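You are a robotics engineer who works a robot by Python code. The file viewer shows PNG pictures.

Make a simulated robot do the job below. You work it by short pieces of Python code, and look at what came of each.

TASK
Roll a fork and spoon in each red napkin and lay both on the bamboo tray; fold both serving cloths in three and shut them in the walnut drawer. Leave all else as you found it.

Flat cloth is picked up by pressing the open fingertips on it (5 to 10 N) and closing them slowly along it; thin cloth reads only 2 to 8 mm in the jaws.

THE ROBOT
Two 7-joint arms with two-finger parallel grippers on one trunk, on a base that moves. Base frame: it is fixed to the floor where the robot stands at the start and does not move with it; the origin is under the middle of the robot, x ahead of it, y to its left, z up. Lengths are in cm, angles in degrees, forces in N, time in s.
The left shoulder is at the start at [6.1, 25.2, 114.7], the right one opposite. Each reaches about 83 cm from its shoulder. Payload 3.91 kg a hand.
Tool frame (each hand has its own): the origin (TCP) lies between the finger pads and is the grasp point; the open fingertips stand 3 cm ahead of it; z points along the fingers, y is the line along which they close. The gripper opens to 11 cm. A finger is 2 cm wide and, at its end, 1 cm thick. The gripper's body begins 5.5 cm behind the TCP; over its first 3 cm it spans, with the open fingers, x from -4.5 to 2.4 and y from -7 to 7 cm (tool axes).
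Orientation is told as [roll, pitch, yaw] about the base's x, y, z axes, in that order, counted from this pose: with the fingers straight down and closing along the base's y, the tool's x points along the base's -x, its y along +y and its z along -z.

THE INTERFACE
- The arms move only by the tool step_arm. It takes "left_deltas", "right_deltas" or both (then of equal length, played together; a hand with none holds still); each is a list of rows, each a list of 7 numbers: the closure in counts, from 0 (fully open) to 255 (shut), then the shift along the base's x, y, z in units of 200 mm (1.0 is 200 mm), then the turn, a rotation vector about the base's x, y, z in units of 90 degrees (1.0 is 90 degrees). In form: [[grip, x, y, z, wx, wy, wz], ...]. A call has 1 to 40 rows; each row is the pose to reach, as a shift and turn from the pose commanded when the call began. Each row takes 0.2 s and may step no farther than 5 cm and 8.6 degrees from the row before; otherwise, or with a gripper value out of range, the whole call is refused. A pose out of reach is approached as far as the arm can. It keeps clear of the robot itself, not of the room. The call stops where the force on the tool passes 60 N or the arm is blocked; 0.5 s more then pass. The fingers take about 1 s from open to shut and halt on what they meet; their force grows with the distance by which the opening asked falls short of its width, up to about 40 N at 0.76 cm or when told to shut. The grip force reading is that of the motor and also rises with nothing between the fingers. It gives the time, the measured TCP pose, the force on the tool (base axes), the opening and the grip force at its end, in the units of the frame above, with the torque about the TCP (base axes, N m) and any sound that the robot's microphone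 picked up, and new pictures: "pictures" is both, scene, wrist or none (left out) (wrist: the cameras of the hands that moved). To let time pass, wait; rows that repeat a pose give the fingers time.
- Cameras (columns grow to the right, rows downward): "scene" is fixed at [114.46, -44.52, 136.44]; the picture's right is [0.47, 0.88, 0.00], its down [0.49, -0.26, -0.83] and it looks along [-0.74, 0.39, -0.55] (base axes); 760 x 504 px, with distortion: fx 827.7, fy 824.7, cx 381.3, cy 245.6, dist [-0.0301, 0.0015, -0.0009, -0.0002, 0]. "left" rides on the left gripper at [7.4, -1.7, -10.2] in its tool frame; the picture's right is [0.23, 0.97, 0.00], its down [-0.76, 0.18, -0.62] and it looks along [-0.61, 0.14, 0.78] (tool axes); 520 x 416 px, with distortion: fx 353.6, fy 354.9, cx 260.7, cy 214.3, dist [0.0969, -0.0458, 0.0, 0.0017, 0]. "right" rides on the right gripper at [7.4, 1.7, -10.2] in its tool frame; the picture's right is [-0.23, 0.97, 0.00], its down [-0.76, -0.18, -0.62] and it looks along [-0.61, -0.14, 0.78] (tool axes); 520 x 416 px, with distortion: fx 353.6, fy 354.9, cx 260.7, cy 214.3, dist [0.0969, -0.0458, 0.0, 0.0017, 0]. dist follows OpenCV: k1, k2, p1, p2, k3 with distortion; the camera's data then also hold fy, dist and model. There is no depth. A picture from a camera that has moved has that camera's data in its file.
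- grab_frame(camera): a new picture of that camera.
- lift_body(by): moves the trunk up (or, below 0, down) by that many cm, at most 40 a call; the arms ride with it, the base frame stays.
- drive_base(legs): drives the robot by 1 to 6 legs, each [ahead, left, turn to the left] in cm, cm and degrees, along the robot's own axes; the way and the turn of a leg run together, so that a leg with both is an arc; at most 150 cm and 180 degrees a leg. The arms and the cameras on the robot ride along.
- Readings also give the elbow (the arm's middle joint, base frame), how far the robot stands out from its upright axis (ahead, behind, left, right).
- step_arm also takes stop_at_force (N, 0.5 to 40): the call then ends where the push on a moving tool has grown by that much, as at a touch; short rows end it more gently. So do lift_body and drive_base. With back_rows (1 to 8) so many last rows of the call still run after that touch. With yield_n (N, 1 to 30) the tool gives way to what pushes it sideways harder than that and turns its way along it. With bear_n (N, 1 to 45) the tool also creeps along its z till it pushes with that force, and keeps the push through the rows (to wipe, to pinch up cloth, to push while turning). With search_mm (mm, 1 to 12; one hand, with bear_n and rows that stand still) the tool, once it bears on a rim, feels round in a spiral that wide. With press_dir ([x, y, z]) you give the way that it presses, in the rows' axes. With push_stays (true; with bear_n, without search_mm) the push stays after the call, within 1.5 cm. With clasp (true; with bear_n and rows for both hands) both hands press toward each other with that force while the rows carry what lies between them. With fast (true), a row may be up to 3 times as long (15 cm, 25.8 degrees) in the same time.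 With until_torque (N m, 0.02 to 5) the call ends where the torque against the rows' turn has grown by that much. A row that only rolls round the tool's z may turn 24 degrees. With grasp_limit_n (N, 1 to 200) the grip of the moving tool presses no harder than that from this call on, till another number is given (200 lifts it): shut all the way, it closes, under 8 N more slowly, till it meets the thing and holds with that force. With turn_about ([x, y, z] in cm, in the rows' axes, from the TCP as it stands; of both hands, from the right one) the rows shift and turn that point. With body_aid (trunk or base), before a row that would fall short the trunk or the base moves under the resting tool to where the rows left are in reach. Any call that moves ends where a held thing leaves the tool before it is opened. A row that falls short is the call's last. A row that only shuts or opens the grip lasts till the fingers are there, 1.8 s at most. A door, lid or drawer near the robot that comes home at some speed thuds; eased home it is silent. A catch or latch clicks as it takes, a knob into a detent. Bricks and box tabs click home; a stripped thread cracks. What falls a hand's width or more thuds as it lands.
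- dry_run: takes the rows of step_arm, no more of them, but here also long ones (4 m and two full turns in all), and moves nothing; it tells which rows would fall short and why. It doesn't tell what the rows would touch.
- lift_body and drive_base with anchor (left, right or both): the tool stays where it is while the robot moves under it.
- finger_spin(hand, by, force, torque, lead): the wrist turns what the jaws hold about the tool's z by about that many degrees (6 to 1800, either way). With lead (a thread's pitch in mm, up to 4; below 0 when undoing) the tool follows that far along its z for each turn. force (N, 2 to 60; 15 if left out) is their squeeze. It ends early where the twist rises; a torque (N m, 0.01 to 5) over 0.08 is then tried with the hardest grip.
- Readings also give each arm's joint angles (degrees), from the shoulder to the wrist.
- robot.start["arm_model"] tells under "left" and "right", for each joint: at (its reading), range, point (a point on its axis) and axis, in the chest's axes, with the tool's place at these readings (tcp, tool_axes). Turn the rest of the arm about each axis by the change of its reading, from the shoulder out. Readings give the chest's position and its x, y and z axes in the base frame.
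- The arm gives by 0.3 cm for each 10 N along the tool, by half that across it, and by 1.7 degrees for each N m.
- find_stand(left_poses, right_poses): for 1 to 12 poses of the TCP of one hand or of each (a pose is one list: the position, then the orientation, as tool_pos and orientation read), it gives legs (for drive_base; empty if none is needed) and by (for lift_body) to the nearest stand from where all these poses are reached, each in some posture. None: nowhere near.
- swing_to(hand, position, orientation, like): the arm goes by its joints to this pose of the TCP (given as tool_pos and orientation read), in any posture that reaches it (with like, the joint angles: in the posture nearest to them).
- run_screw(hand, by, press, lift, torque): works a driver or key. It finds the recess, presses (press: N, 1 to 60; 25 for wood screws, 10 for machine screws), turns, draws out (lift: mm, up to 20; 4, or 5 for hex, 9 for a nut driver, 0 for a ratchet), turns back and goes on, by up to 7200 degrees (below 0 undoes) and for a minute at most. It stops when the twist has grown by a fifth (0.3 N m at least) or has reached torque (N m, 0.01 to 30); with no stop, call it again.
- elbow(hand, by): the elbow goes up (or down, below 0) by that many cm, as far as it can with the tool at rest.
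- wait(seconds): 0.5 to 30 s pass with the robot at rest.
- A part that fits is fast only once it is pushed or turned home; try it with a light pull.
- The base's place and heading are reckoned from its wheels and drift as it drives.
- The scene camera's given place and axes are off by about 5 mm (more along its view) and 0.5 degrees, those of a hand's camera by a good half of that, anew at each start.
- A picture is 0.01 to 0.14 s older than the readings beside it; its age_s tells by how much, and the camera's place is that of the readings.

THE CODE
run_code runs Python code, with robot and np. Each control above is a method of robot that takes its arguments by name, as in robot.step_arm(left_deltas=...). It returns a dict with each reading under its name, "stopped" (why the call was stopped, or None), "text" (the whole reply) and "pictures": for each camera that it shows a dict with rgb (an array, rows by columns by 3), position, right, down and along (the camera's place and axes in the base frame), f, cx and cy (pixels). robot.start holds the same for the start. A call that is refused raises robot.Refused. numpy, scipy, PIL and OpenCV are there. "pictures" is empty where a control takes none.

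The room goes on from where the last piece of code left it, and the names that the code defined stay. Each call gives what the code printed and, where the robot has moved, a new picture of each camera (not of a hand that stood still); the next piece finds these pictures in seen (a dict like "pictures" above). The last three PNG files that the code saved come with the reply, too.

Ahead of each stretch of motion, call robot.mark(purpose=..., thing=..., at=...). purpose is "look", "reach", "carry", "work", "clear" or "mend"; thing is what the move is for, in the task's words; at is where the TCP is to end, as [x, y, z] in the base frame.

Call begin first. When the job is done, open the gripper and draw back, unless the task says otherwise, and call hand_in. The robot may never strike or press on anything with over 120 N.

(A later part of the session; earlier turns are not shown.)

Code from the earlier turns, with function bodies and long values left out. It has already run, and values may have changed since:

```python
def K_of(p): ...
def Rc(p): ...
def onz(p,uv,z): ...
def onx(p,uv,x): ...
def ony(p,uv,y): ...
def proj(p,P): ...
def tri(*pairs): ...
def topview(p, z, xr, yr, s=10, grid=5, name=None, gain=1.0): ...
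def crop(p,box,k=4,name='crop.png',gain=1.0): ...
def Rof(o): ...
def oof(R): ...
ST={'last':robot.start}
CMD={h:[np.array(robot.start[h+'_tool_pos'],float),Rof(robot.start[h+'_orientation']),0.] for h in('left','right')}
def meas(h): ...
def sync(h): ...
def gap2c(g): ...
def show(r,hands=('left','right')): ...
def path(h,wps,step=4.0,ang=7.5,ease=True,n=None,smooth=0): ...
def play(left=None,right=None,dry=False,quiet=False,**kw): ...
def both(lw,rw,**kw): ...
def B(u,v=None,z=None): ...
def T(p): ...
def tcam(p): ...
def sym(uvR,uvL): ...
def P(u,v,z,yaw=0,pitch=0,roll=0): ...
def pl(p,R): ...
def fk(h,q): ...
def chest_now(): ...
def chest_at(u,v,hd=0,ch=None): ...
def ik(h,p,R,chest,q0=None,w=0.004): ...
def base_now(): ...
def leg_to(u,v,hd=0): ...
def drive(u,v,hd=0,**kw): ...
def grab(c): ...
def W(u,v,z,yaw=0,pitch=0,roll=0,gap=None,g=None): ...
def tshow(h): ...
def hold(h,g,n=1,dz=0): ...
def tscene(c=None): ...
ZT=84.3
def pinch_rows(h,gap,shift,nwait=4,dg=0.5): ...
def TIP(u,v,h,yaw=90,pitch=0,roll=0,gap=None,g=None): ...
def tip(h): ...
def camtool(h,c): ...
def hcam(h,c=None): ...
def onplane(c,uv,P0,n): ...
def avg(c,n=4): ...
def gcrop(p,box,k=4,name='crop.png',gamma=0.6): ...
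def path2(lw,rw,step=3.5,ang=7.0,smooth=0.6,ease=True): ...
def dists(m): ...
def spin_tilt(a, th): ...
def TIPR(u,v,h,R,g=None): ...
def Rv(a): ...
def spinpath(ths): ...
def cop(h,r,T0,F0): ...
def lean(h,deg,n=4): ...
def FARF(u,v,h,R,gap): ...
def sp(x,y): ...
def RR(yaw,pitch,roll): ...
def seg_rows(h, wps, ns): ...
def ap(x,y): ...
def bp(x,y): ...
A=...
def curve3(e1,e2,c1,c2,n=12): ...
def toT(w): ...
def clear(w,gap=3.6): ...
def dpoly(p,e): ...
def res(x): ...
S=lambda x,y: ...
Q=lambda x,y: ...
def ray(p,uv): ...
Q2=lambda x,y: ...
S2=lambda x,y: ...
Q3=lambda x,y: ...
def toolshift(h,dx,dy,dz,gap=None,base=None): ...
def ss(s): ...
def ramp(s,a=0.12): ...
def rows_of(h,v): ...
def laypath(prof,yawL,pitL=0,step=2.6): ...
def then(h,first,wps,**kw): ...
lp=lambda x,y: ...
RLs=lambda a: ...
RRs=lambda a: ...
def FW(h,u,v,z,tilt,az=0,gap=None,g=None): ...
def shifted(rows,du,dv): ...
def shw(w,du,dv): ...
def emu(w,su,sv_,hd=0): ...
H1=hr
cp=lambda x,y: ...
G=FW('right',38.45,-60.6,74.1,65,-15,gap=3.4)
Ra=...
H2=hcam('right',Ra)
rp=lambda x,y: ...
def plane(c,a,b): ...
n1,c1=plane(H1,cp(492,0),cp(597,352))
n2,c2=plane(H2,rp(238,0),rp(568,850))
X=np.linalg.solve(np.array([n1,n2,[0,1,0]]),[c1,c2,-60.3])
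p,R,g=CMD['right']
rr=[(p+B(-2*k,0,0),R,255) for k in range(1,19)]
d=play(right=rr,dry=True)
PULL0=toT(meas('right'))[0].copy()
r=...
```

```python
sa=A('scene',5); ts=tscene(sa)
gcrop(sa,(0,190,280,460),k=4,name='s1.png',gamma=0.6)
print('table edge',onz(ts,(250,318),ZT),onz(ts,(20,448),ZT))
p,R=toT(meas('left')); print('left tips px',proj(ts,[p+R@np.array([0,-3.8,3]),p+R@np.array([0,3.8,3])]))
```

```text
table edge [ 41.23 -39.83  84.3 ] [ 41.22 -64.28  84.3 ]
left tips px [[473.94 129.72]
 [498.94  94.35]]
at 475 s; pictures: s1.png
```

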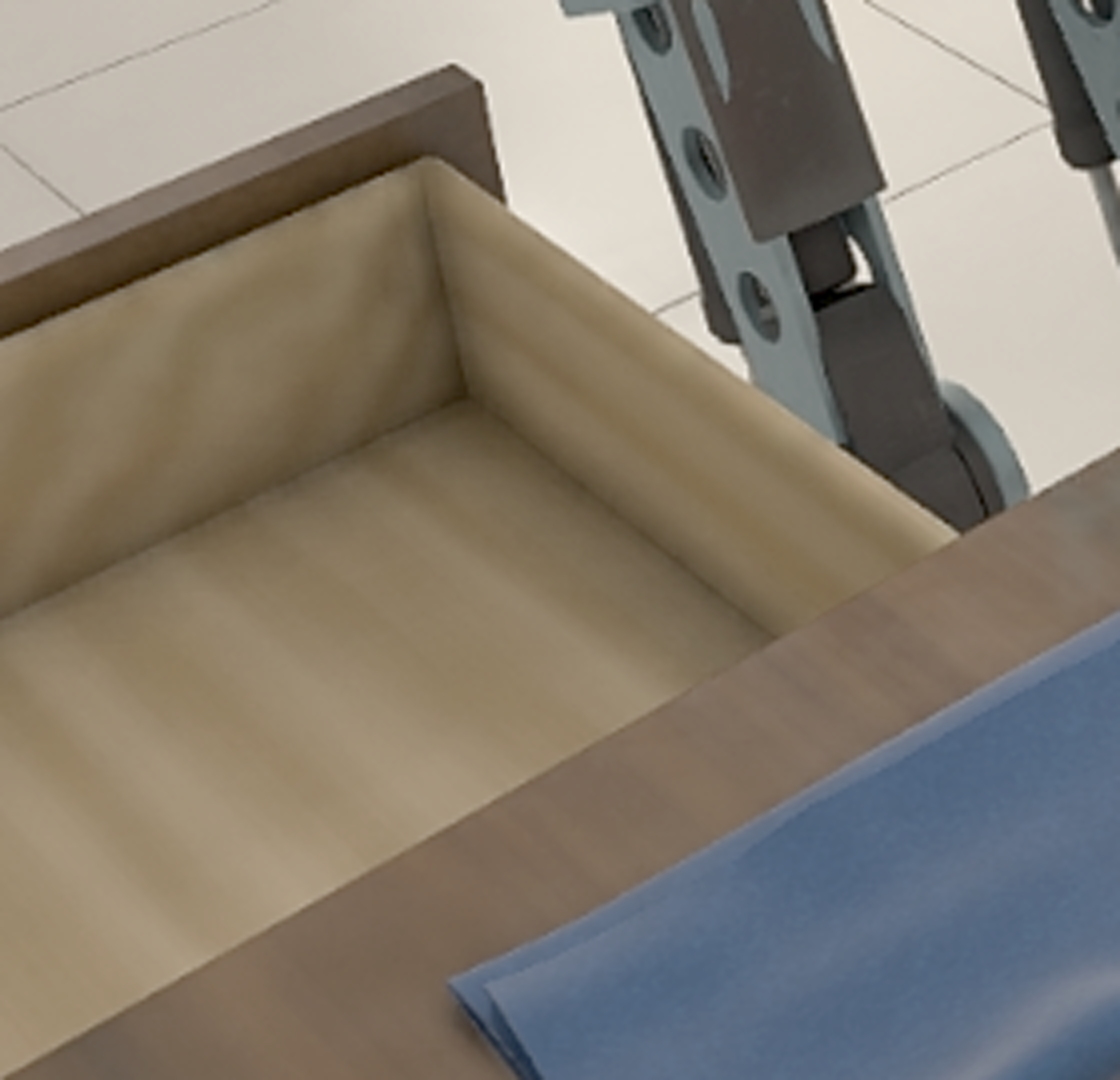

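```python
S=lambda x,y:(x/4-.375,190+y/4-.375)
print('front top outer',onz(ts,S(453,64),80.9),'inner',onz(ts,S(483,81),80.9),onz(ts,S(0,252),80.9),onz(ts,S(0,290),80.9))
for u0 in (7.0,7.5,8.0,8.5):
    print(u0,'inner corner top',onx(ts,S(422,170),u0),'bottom',onx(ts,S(466,398),u0))
for z in (69.5,70.0,70.5): print(z,onz(ts,S(466,398),z),onz(ts,S(778,636),z),onz(ts,S(0,620),z))
for z in (78,78.5,79): print(z,onz(ts,S(435,157),z),onz(ts,S(962,535),z),onz(ts,S(0,340),z))
```

```text
front top outer [  6.05 -35.24  80.9 ] inner [  7.72 -35.13  80.9 ] [  6.03 -50.69  80.9 ] [  7.99 -51.59  80.9 ]
7.0 inner corner top [  7.   -37.5   78.21] bottom [  7.   -37.72  69.  ]
7.5 inner corner top [  7.5  -37.72  78.54] bottom [  7.5  -37.95  69.37]
8.0 inner corner top [  8.   -37.95  78.86] bottom [  8.   -38.17  69.75]
8.5 inner corner top [  8.5  -38.17  79.19] bottom [  8.5  -38.39  70.13]
69.5 [  7.67 -38.02  69.5 ] [ 25.52 -37.81  69.5 ] [  7.52 -54.42  69.5 ]
70.0 [  8.32 -38.31  70.  ] [ 26.05 -38.11  70.  ] [  8.18 -54.59  70.  ]
70.5 [  8.98 -38.61  70.5 ] [ 26.58 -38.4   70.5 ] [  8.84 -54.76  70.5 ]
78 [  6.27 -36.64  78.  ] [ 34.58 -36.69  78.  ] [  6.01 -51.45  78.  ]
78.5 [  7.04 -36.98  78.5 ] [ 35.11 -37.03  78.5 ] [  6.78 -51.67  78.5 ]
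79 [  7.81 -37.33  79.  ] [ 35.63 -37.38  79.  ] [  7.54 -51.89  79.  ]
at 475 s; pictures: none, as the robot has not moved
```

```python
sync('right'); p,R,g=CMD['right']
rr=[(p+B(-1.25*k,0,0)+np.array([0,0,-0.02*k]),R,255) for k in range(1,5)]
d=play(right=rr,dry=True)
if 'every row' in d['text']:
    r=play(right=rr,stop_at_force=8,yield_n=6); tshow('right')
    print('drawn out by',PULL0-toT(meas('right'))[0])
```

```text
4 rows: every row is in reach
t 477.5 stopped: stopped in row 4 (right hand): the force on the tool changed by as much as was asked; the commanded pose now lies on the row's line, as far along as the tool got
  right [15.5, -58.04, 75.23] [-67.4, 5.8, 95.9] F [4.5, -0.8, 0.2] gap 0.98 gf 40.2 J [27.2, 72.6, -128.5, 91.4, -67.3, -100.2, 76.5]
  > right joints allow a turn about the tool's z of: [90.0, -250.0]
  > stopped in row 4 (right hand): the force on the tool changed by as much as was asked; the commanded pose now lies on the row's line, as far along as the tool got
right uvz [ -3.19 -59.99  75.23] rpy [-67.4   5.8  77.9] F [ 4.03 -2.15  0.2 ] gap 0.98 elbow [ -5.36 -60.51 109.11]
drawn out by [39.16  0.08  0.3 ]
at 477 s; pictures: scene, right
```

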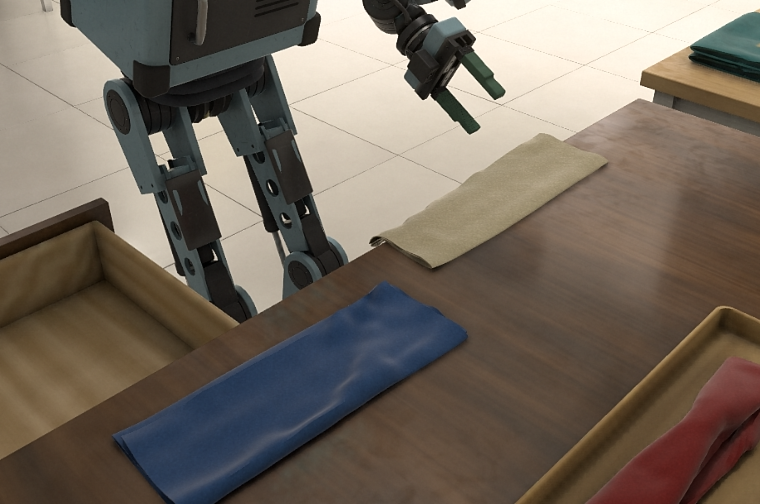

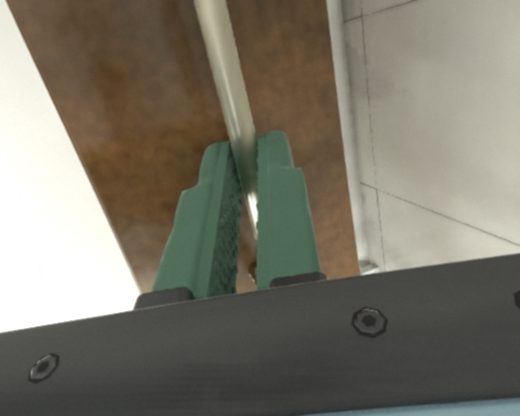

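```python
sync('right'); p,R,g=CMD['right']
r1=[(p,R,gap2c(2.5)),(p-0.8*R[:,2],R,gap2c(3.5))]
rr=then('right',r1,[FW('right',-5.0,-59.8,77,66,-14,gap=4),FW('right',-3,-61,86.5,60,-14,gap=4.5),FW('right',14,-58,89,48,-10,gap=5),FW('right',34,-38,91,40,-4,gap=6),FW('right',35,-22,90,52,0,gap=6.5),FW('right',34,-13.5,87.3,62,0,gap=6.5)],smooth=0.7,step=4.3)
print([ (np.round(T(w[0]+3*w[1][:,2]),0).tolist(),round(min(clear(w,5).values())+ZT,1)) for w in rr[:14]])
d=play(right=rr,dry=True)
```

```text
[([-1.0, -61.0, 74.0], np.float64(70.4)), ([-1.0, -60.0, 74.0], np.float64(70.8)), ([-3.0, -60.0, 76.0], np.float64(72.2)), ([-4.0, -60.0, 78.0], np.float64(75.2)), ([-4.0, -60.0, 82.0], np.float64(78.9)), ([-3.0, -61.0, 85.0], np.float64(82.3)), ([0.0, -60.0, 87.0], np.float64(84.0)), ([4.0, -60.0, 88.0], np.float64(84.6)), ([8.0, -59.0, 88.0], np.float64(85.3)), ([12.0, -58.0, 89.0], np.float64(86.0)), ([15.0, -57.0, 89.0], np.float64(86.5)), ([18.0, -54.0, 89.0], np.float64(86.8)), ([21.0, -51.0, 90.0], np.float64(87.2)), ([23.0, -49.0, 90.0], np.float64(87.5))]
25 rows: every row is in reach
at 477 s; pictures: scene
```

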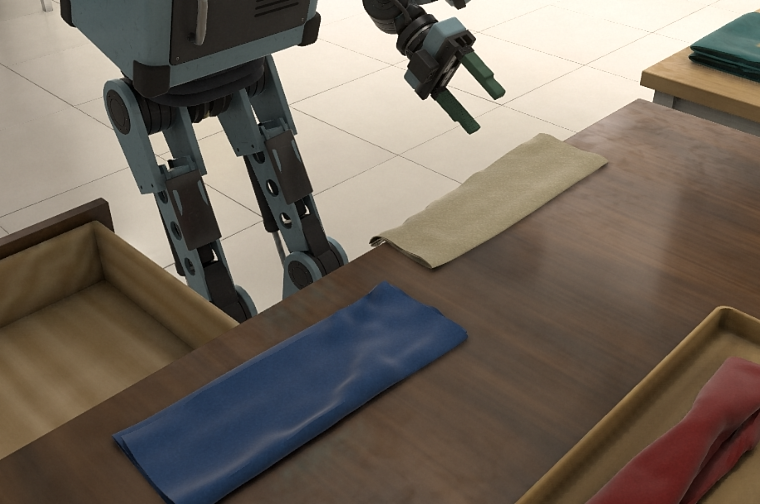

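```python
robot.mark(purpose='reach',thing='cream serving cloth (overhanging side)',at=list(map(float,rr[-1][0])))
r=play(right=rr); tshow('right'); tshow('left')
Ra=A('right',4); La=A('left',4); sa=A('scene',3)
gcrop(Ra,(0,0,520,330),k=2,name='r.png',gamma=0.9); gcrop(La,(0,0,520,330),k=2,name='l.png',gamma=1.3)
gcrop(sa,(340,100,640,300),k=3,name='s1.png',gamma=0.7)
```

```text
t 483.4 stopped: None
  right [33.94, -3.1, 88.79] [-62.0, 0.0, 107.7] F [1.0, -0.1, -0.8] gap 6.46 gf 0.0 J [30.5, 25.2, -61.0, 124.8, -32.2, -81.2, -24.8]
  > right joints allow a turn about the tool's z of: [110.0, -230.0]
right uvz [ 31.32 -13.44  88.79] rpy [-62.    0.   89.7] F [ 0.92 -0.4  -0.8 ] gap 6.46 elbow [  2.8 -41.2  91.3]
left uvz [30.42  8.48 90.02] rpy [ 59.9   0.1 -89.9] F [-0.13 -0.06 -0.1 ] gap 6.58 elbow [ 25.78  30.42 117.71]
at 483 s; pictures: scene, right, r.png, l.png, s1.png
```

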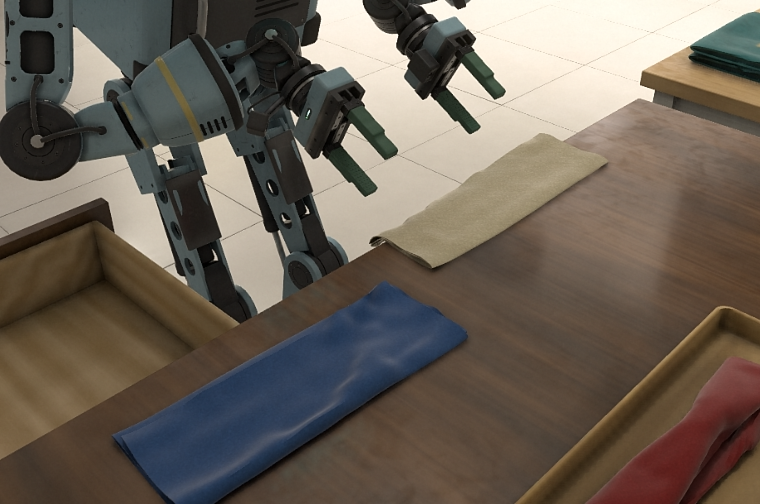

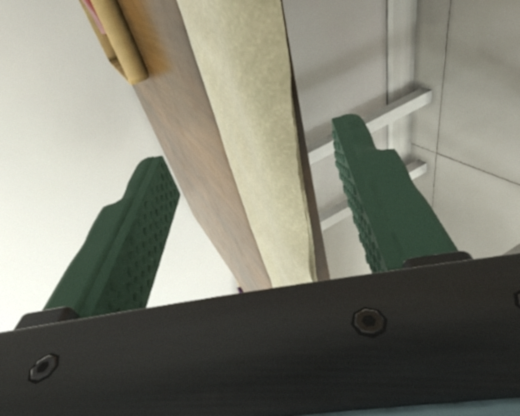

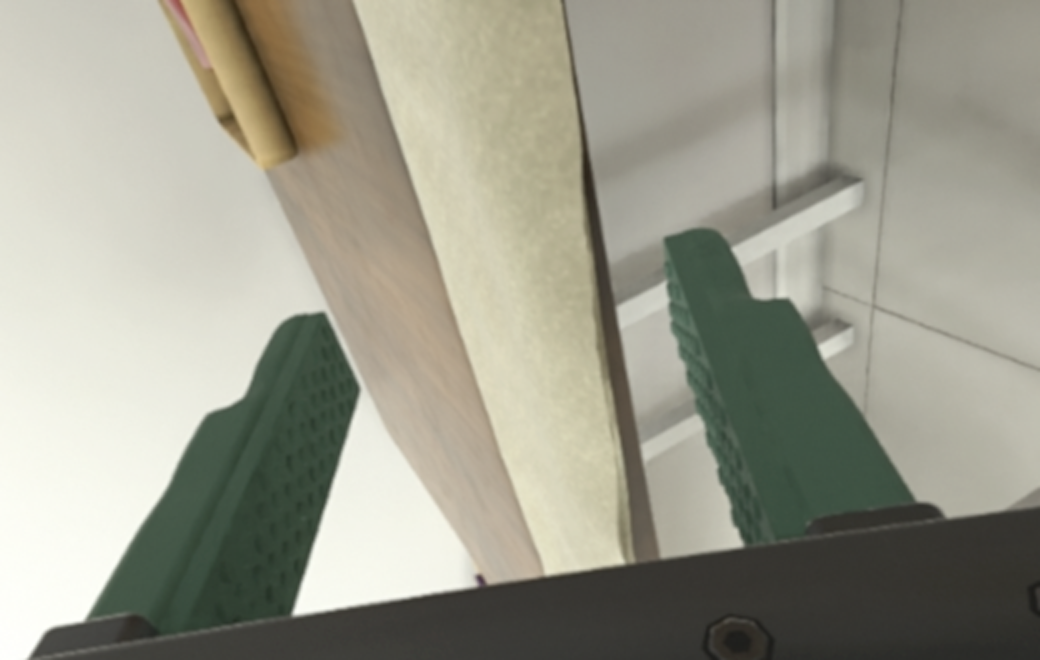

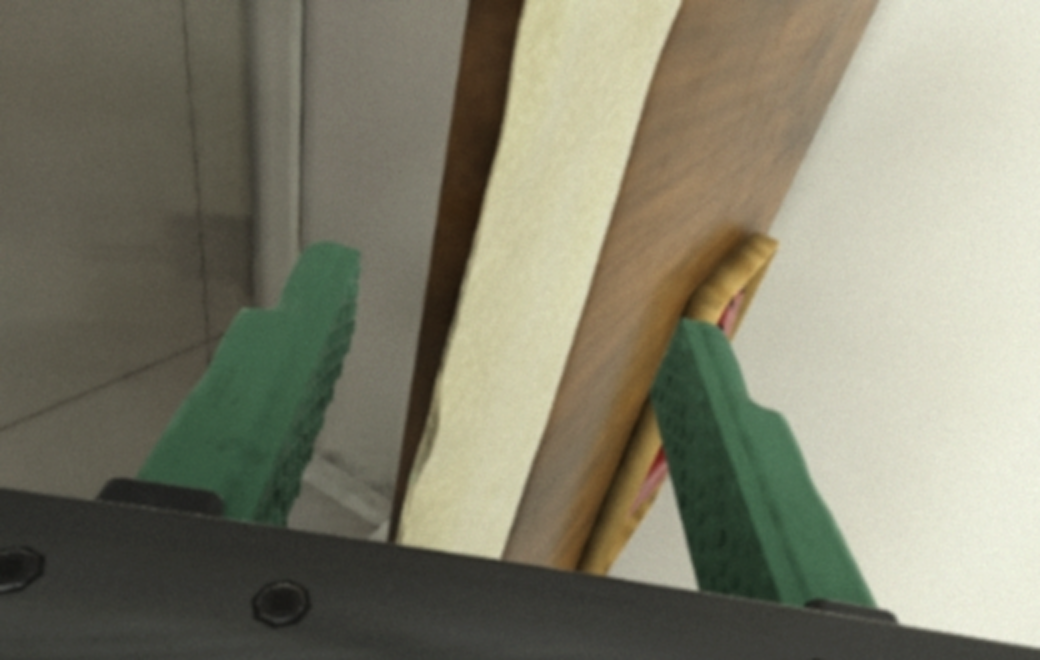

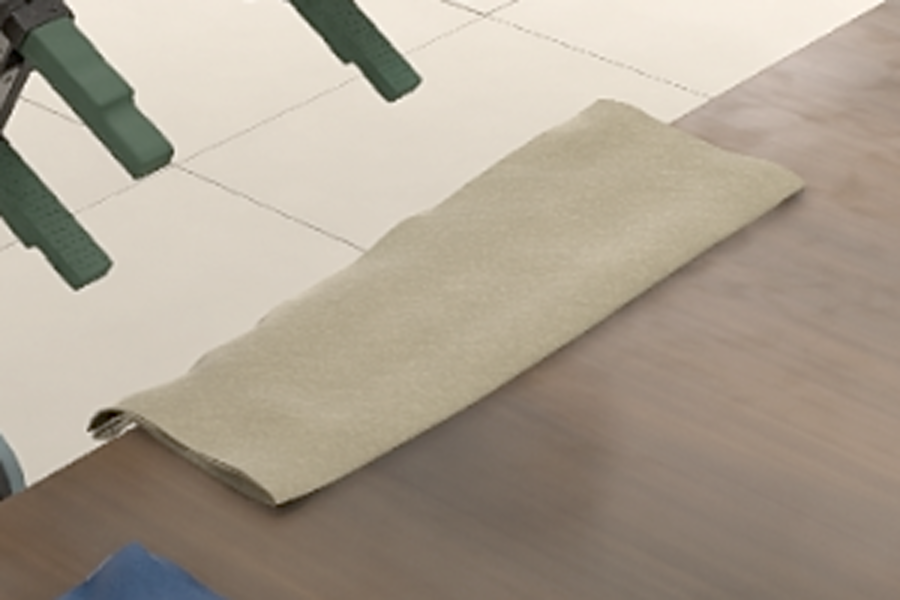

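```python
hr=hcam('right',Ra); hl=hcam('left',La); ts=tscene(sa); S=lambda x,y:(340+x/3-.33,100+y/3-.33)
print('table bottom edge R',onx(hr,cp(590,170),41.1),onx(hr,cp(660,555),41.1),'L',onx(hl,cp(467,5),41.1),onx(hl,cp(392,530),41.1))
print('far fold R',onz(hr,cp(355,5),ZT+0.6),onz(hr,cp(540,570),ZT+0.6),'L',onz(hl,cp(680,5),ZT+0.6),onz(hl,cp(503,555),ZT+0.6))
for nm,c_,pts_ in [('R',hr,[(562,5),(583,170),(605,380),(630,555)]),('L',hl,[(522,5),(492,170),(445,350),(400,535)])]:
    for uv in pts_:
        print(nm,[np.round(onx(c_,cp(*uv),u0),1).tolist() for u0 in (38.2,38.8,39.4)])
print('scene near edge',[np.round(onx(ts,S(*uv),38.8),1).tolist() for uv in [(88,430),(200,355),(410,217),(600,100)]])
```

```text
table bottom edge R [ 41.1  -13.05  80.69] [41.1   5.54 80.47] L [41.1  11.97 80.98] [ 41.1  -10.15  81.41]
far fold R [ 46.2  -18.56  84.9 ] [46.3  8.2 84.9] L [48.05 12.93 84.9 ] [ 48.1  -15.44  84.9 ]
R [[38.2, -18.0, 82.3], [38.8, -17.9, 82.0], [39.4, -17.8, 81.7]]
R [[38.2, -14.3, 82.5], [38.8, -14.1, 82.2], [39.4, -13.8, 81.9]]
R [[38.2, -7.6, 83.0], [38.8, -7.2, 82.7], [39.4, -6.7, 82.4]]
R [[38.2, 0.7, 83.4], [38.8, 1.5, 83.1], [39.4, 2.2, 82.8]]
L [[38.2, 12.9, 84.3], [38.8, 12.8, 84.0], [39.4, 12.7, 83.7]]
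L [[38.2, 9.0, 84.4], [38.8, 8.8, 84.1], [39.4, 8.6, 83.7]]
L [[38.2, 2.9, 84.0], [38.8, 2.5, 83.7], [39.4, 2.0, 83.3]]
L [[38.2, -6.5, 83.6], [38.8, -7.2, 83.2], [39.4, -8.0, 82.9]]
scene near edge [[38.8, -20.4, 83.1], [38.8, -13.9, 83.7], [38.8, -0.5, 84.8], [38.8, 13.6, 85.5]]
at 483 s; pictures: none, as the robot has not moved
```

```python
robot.mark(purpose='reach',thing='cream serving cloth (overhanging side)',at=list(map(float,FW('right',40.3,-13.5,84.7,62)[0])))
r=robot.elbow(hand='right',by=18); ST['last']=r; show(r,('right',)); tshow('right'); sync('right')
m=both([FW('left',37,8.3,85.6,62,gap=6),FW('left',41.2,8.3,85.1,62,gap=6)],[FW('right',37,-13.3,84.6,62,gap=6.5),FW('right',41.5,-13.3,84.1,62,gap=6.5)],step=2.2,smooth=0.4)
d=play(**m,dry=True)
if 'every row' in d['text']:
    r=play(**m); tshow('right'); tshow('left')
    Ra=A('right',3); La=A('left',3); sa=A('scene',3)
    gcrop(Ra,(80,0,440,300),k=2,name='r.png',gamma=0.9); gcrop(La,(80,0,440,300),k=2,name='l.png',gamma=1.0)
    gcrop(sa,(340,100,640,300),k=3,name='s1.png',gamma=0.7)
```

```text
t 485.7 stopped: None
  right [33.92, -3.14, 88.7] [-62.2, -0.1, 108.1] F [0.7, -0.4, -0.6] gap 6.46 gf 0.0 J [86.7, 24.9, -120.4, 124.7, -5.9, -99.6, 26.7]
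right uvz [ 31.29 -13.47  88.7 ] rpy [-62.2  -0.1  90.1] F [ 0.54 -0.6  -0.6 ] gap 6.46 elbow [ 23.1  -40.94 109.01]
7 rows: every row is in reach
t 487.5 stopped: None
  left [34.19, 19.84, 86.51] [61.6, 0.2, -72.1] F [-0.3, 0.0, -0.2] gap 5.98 gf 0.1 J [93.0, 27.5, -124.1, 113.5, -3.1, -82.7, 29.9]
  right [41.08, -0.68, 85.58] [-61.8, 0.3, 108.0] F [1.2, 0.0, -0.3] gap 6.46 gf 0.0 J [87.5, 23.9, -118.6, 109.4, -3.5, -84.8, 26.2]
  > left joints allow a turn about the tool's z of: [220.0, -240.0]
  > right joints allow a turn about the tool's z of: [230.0, -230.0]
right uvz [ 38.86 -13.34  85.58] rpy [-61.8   0.3  90. ] F [ 1.14 -0.37 -0.3 ] gap 6.46 elbow [ 23.49 -40.32 109.39]
left uvz [38.65  8.3  86.51] rpy [ 61.6   0.2 -90.1] F [-0.29  0.09 -0.2 ] gap 5.98 elbow [ 23.15  34.32 112.18]
at 487 s; pictures: scene, right, left, r.png, l.png, s1.png
```

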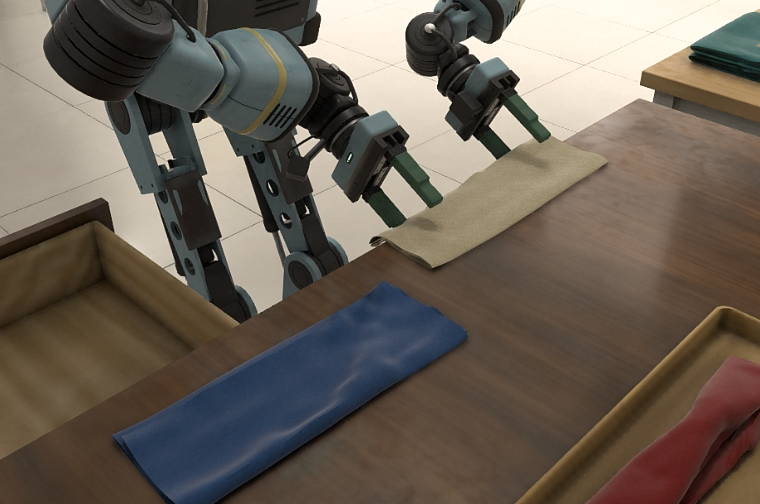

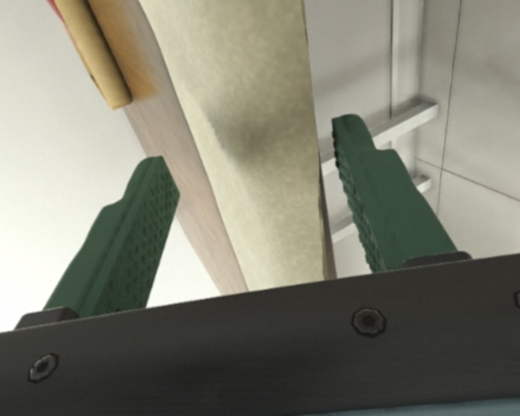

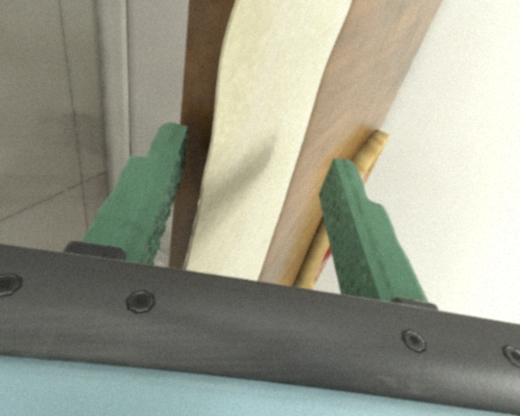

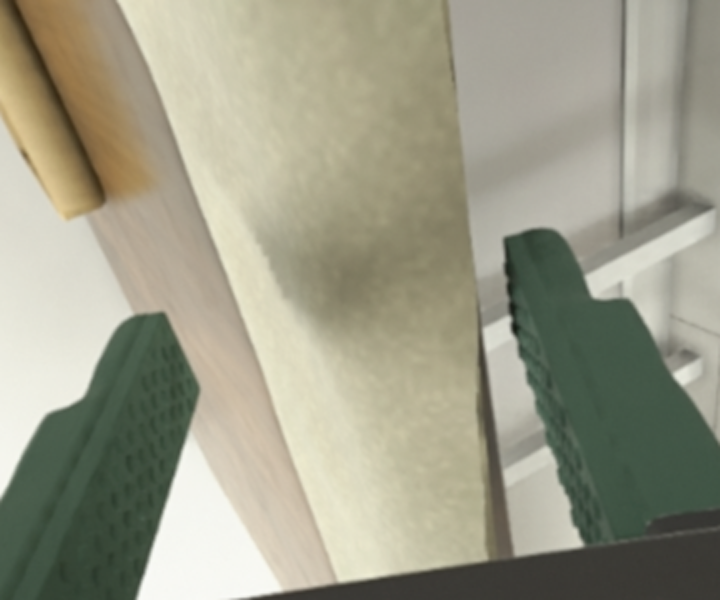

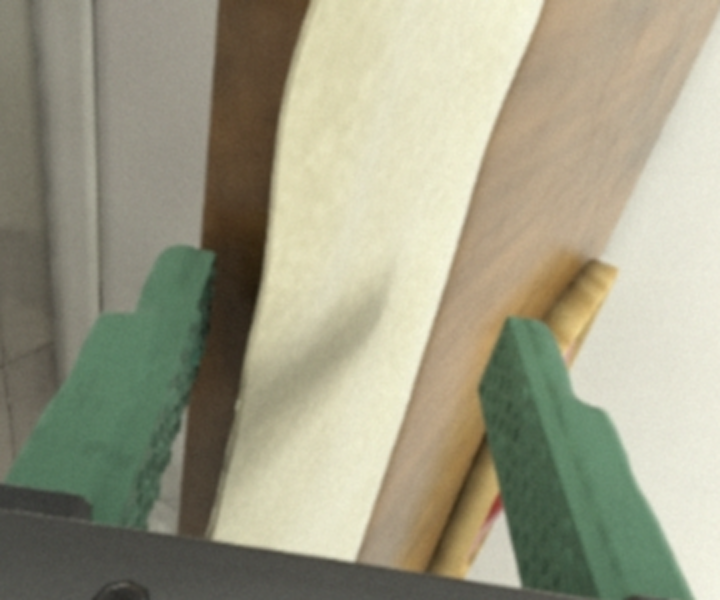

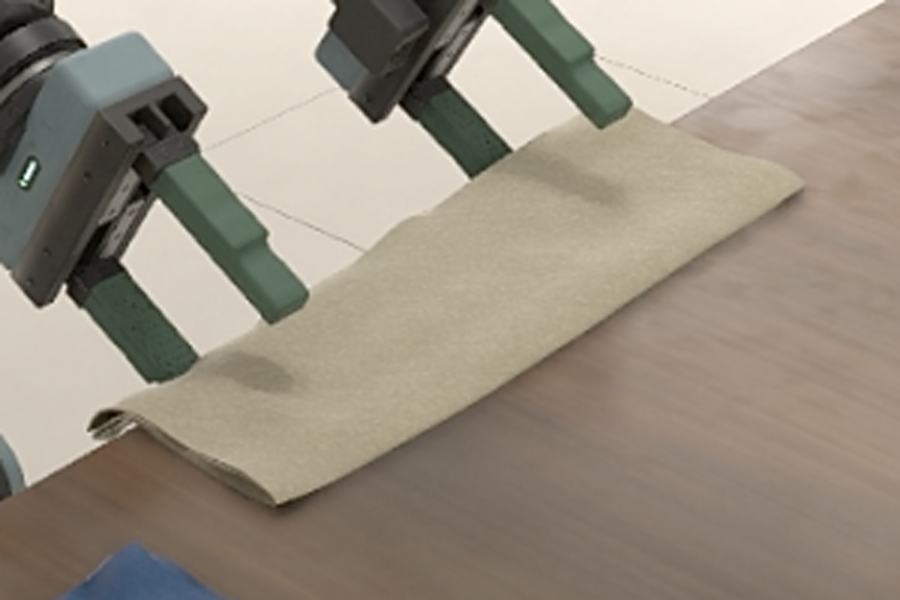

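```python
hr2=hcam('right',Ra); hl2=hcam('left',La); q2=lambda x,y:(80+x/2-.25,y/2-.25)
for nm,c1,a1,b1,c2,a2,b2,v0 in [('R near edge',hr,cp(578,120),cp(592,260),hr2,q2(467,200),q2(481,350),-13.3),('R table bottom',hr,cp(600,230),cp(660,555),hr2,q2(488,360),q2(513,555),-5),
                           ('L near edge',hl,cp(500,130),cp(478,230),hl2,q2(270,200),q2(252,340),8.3),('L table bottom',hl,cp(467,5),cp(410,410),hl2,q2(218,5),q2(181,500),8.3)]:
    n1,k1=plane(c1,a1,b1); n2,k2=plane(c2,a2,b2)
    print(nm,np.linalg.solve(np.array([n1,n2,[0,1,0]]),[k1,k2,v0]).round(2))
for h,sg in(('right',1),('left',-1)):
    p,R=toT(meas(h)); g=ST['last'][h+'_finger_gap']; print(h,'lower tip inner corner',(p+R@np.array([0,sg*g/2,3])).round(2))
```

```text
R near edge [ 42.02 -13.3   80.4 ]
R table bottom [45.48 -5.   78.21]
L near edge [38.99  8.3  83.92]
L table bottom [40.93  8.3  81.16]
right lower tip inner corner [ 39.98 -13.36  81.32]
left lower tip inner corner [39.86  8.32 82.45]
at 487 s; pictures: none, as the robot has not moved
```

```python
def LOW(h,u,v,z,tilt,gap,az=0,g=None):
    R=FW(h,0,0,0,tilt,az)[1]; sg=1 if h=='right' else -1
    return (B(u,v,z)-R@np.array([0,sg*gap/2,3]),R,gap2c(gap) if g is None else g)
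ll=seg_rows('left',[LOW('left',40.5,8.3,82.9,62,5.0),LOW('left',40.6,8.3,84.3,62,2.2),LOW('left',40.7,8.3,84.6,62,0.45,g=255),LOW('left',40.7,8.3,84.6,62,0.45,g=255)],[2,3,3,2])
rr=seg_rows('right',[LOW('right',40.5,-13.3,81.6,62,6.0),LOW('right',40.6,-13.3,83.9,62,2.4),LOW('right',40.7,-13.3,84.3,62,0.45,g=255),LOW('right',40.7,-13.3,84.3,62,0.45,g=255)],[2,3,3,2])
r=play(left=ll,right=rr); tshow('right'); tshow('left')
Ra=A('right',3); La=A('left',3); sa=A('scene',3)
gcrop(Ra,(80,0,440,300),k=2,name='r.png',gamma=0.9); gcrop(La,(80,0,440,300),k=2,name='l.png',gamma=1.0)
gcrop(sa,(340,100,640,300),k=3,name='s1.png',gamma=0.7)
```

```text
t 489.7 stopped: None
  left [33.76, 19.65, 86.23] [62.2, 0.2, -71.8] F [0.5, 0.4, 2.8] gap 0.3 gf 40.3 J [92.0, 27.2, -124.1, 113.6, -4.1, -84.1, 30.2]
  right [40.37, -0.85, 85.95] [-61.8, 0.4, 107.7] F [1.1, 0.0, -0.6] gap 1.15 gf 40.0 J [87.1, 24.1, -118.2, 110.9, -3.6, -86.6, 25.8]
  > left joints allow a turn about the tool's z of: [220.0, -230.0]
  > right joints allow a turn about the tool's z of: [230.0, -230.0]
right uvz [ 38.13 -13.28  85.95] rpy [-61.8   0.4  89.7] F [ 1.05 -0.34 -0.6 ] gap 1.15 elbow [ 23.36 -40.4  109.2 ]
left uvz [38.18  8.26 86.23] rpy [ 62.2   0.2 -89.8] F [0.6  0.23 2.8 ] gap 0.3 elbow [ 23.1   34.13 111.71]
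at 490 s; pictures: scene, right, left, r.png, l.png, s1.png
```

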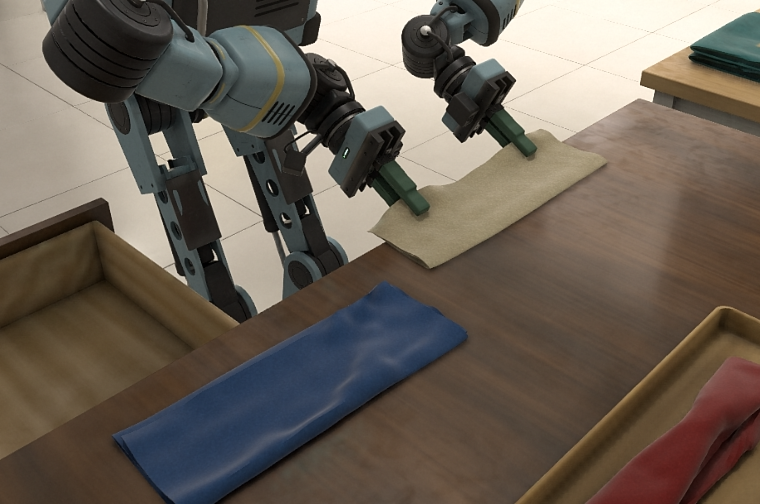

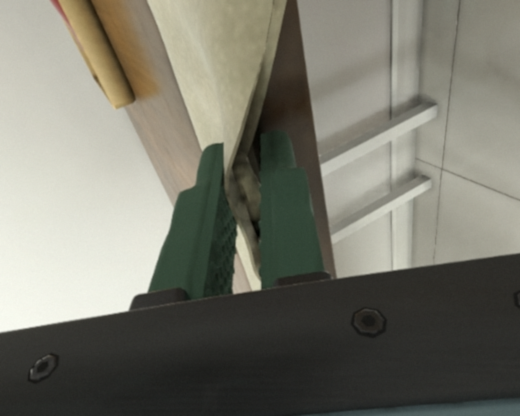

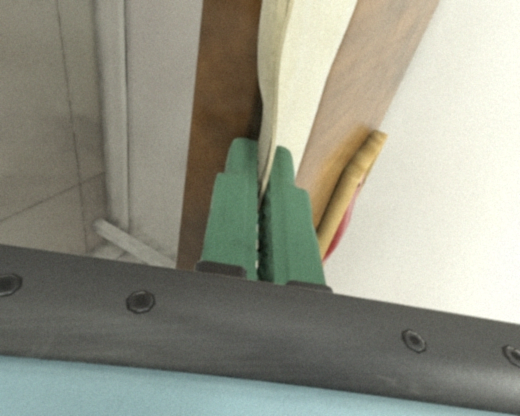

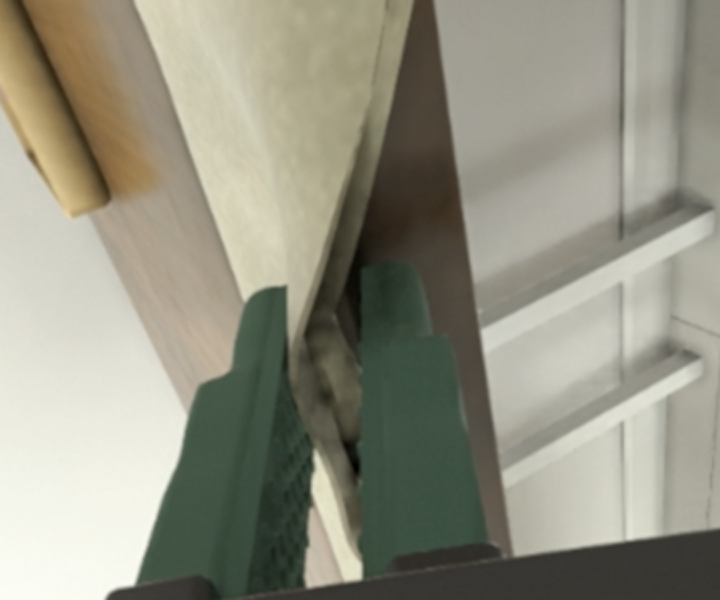

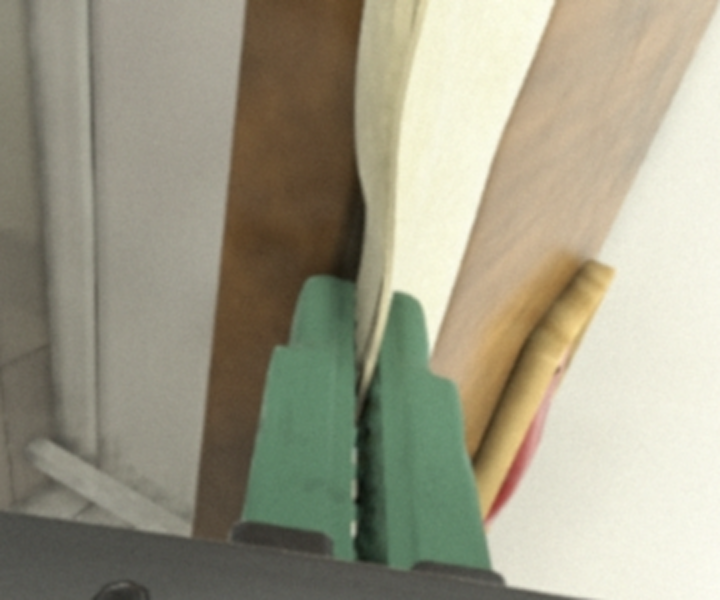

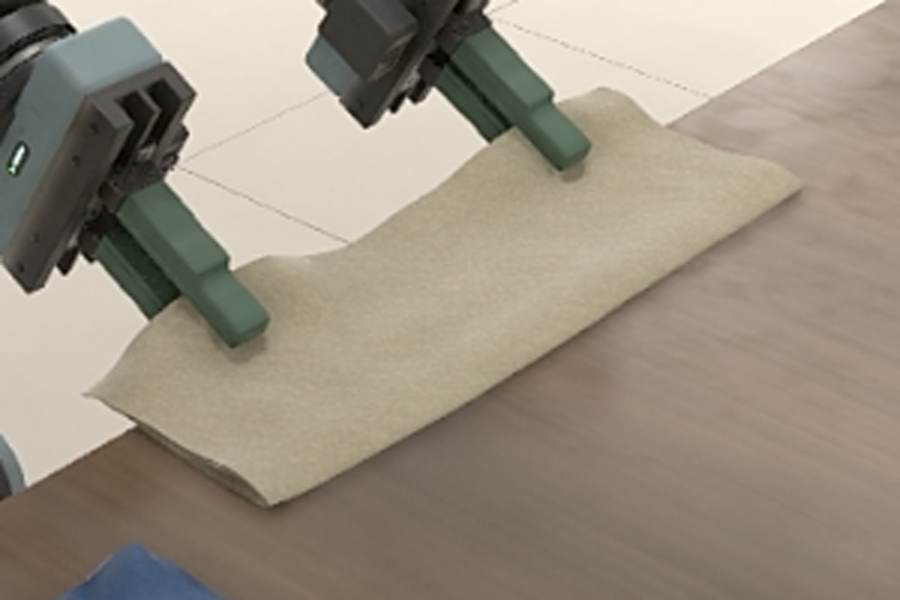

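```python
Ra=A('right',10); gcrop(Ra,(195,90,305,290),k=5,name='r.png',gamma=0.55)
```

```text
at 490 s; pictures: r.png
```

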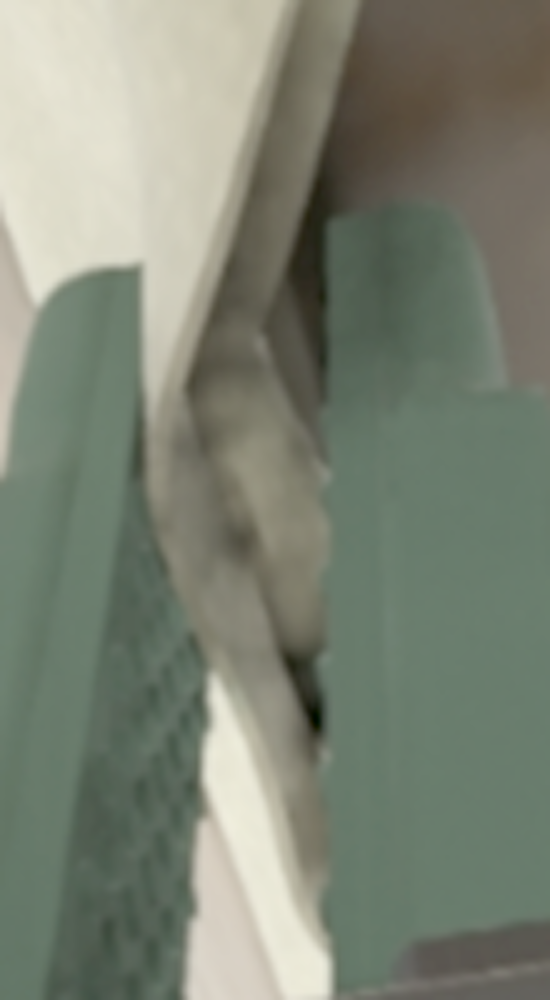

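```python
rr=seg_rows('right',[LOW('right',39.9,-13.3,84.0,62,2.2),LOW('right',39.0,-13.3,84.0,62,3.0),LOW('right',39.6,-13.3,83.0,62,3.6)],[2,2,2])
robot.mark(purpose='mend',thing='cream serving cloth (right grip)',at=list(map(float,rr[-1][0])))
r=play(right=rr); tshow('right')
Ra=A('right',4); sa=A('scene',3)
gcrop(Ra,(120,0,400,300),k=3,name='r.png',gamma=0.7)
gcrop(sa,(340,100,640,300),k=3,name='s1.png',gamma=0.7)
```

```text
t 491.6 stopped: None
  right [40.04, -0.95, 86.05] [-61.7, 0.3, 107.7] F [0.8, -0.1, -0.5] gap 3.66 gf 0.1 J [87.5, 24.0, -118.6, 111.7, -3.4, -87.1, 26.3]
  > right joints allow a turn about the tool's z of: [230.0, -230.0]
right uvz [ 37.79 -13.28  86.05] rpy [-61.7   0.3  89.7] F [ 0.73 -0.34 -0.5 ] gap 3.66 elbow [ 23.45 -40.44 109.41]
at 492 s; pictures: scene, right, r.png, s1.png
```

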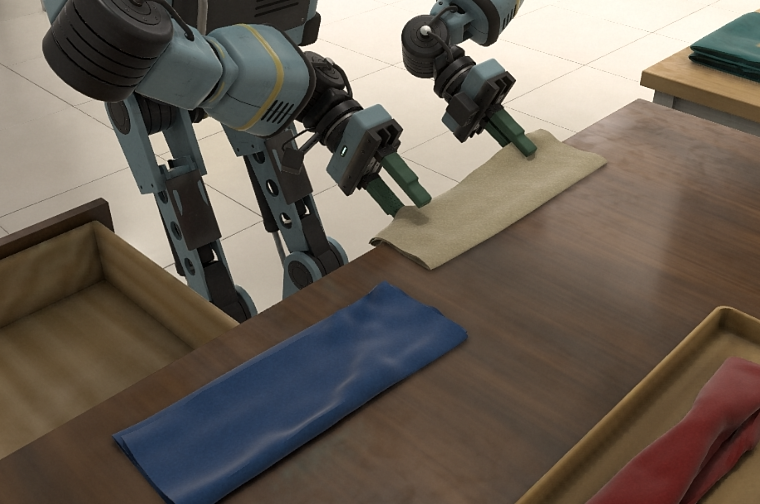

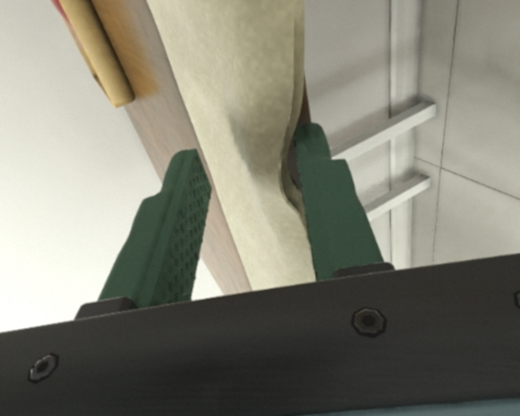

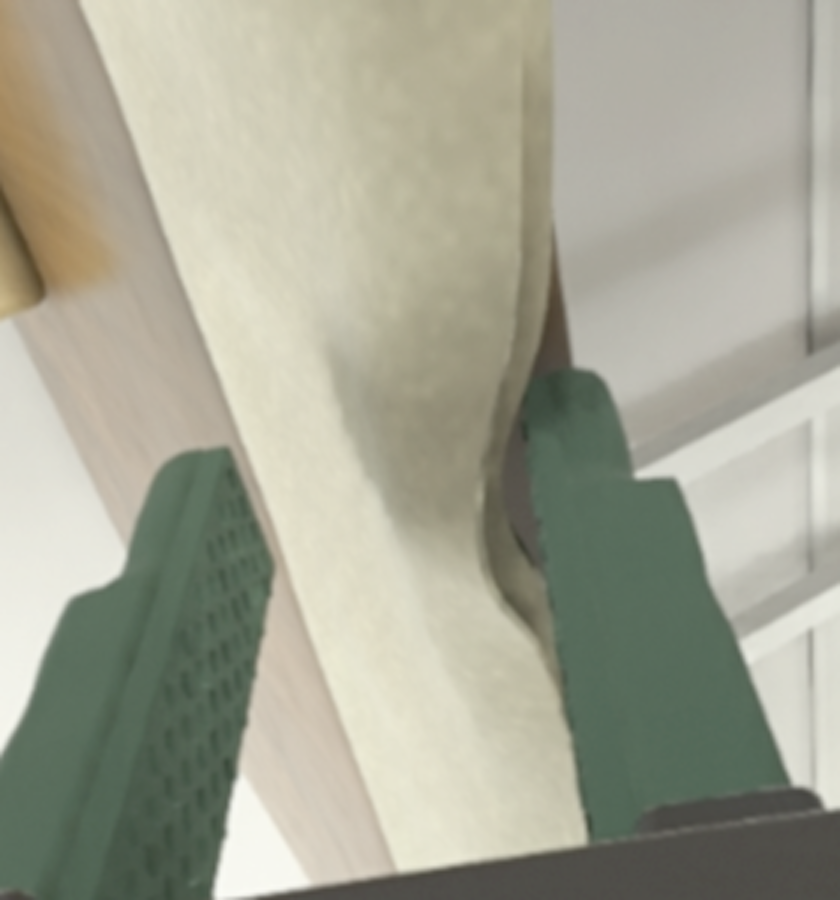

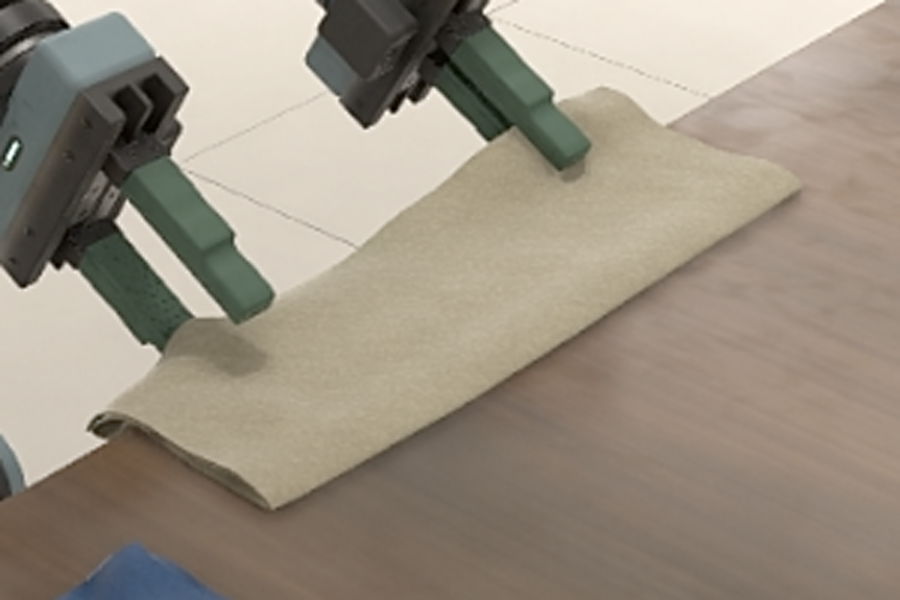

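```python
rr=seg_rows('right',[LOW('right',39.7,-13.3,84.0,62,2.4),LOW('right',40.0,-13.3,84.4,62,0.35,g=255),LOW('right',40.0,-13.3,84.4,62,0.35,g=255)],[2,3,2])
r=play(right=rr); tshow('right')
Ra=A('right',4); sa=A('scene',3)
gcrop(Ra,(150,40,350,300),k=4,name='r.png',gamma=0.6)
gcrop(sa,(340,100,640,300),k=3,name='s1.png',gamma=0.7)
```

```text
t 493.4 stopped: None
  right [39.75, -1.05, 86.19] [-62.4, 0.0, 107.7] F [1.8, 0.0, 3.2] gap 0.3 gf 39.9 J [87.1, 24.1, -118.7, 112.1, -4.4, -87.9, 26.6]
  > right joints allow a turn about the tool's z of: [230.0, -230.0]
right uvz [ 37.48 -13.28  86.19] rpy [-62.4   0.   89.7] F [ 1.71 -0.56  3.2 ] gap 0.3 elbow [ 23.33 -40.49 109.19]
at 493 s; pictures: scene, right, r.png, s1.png
```

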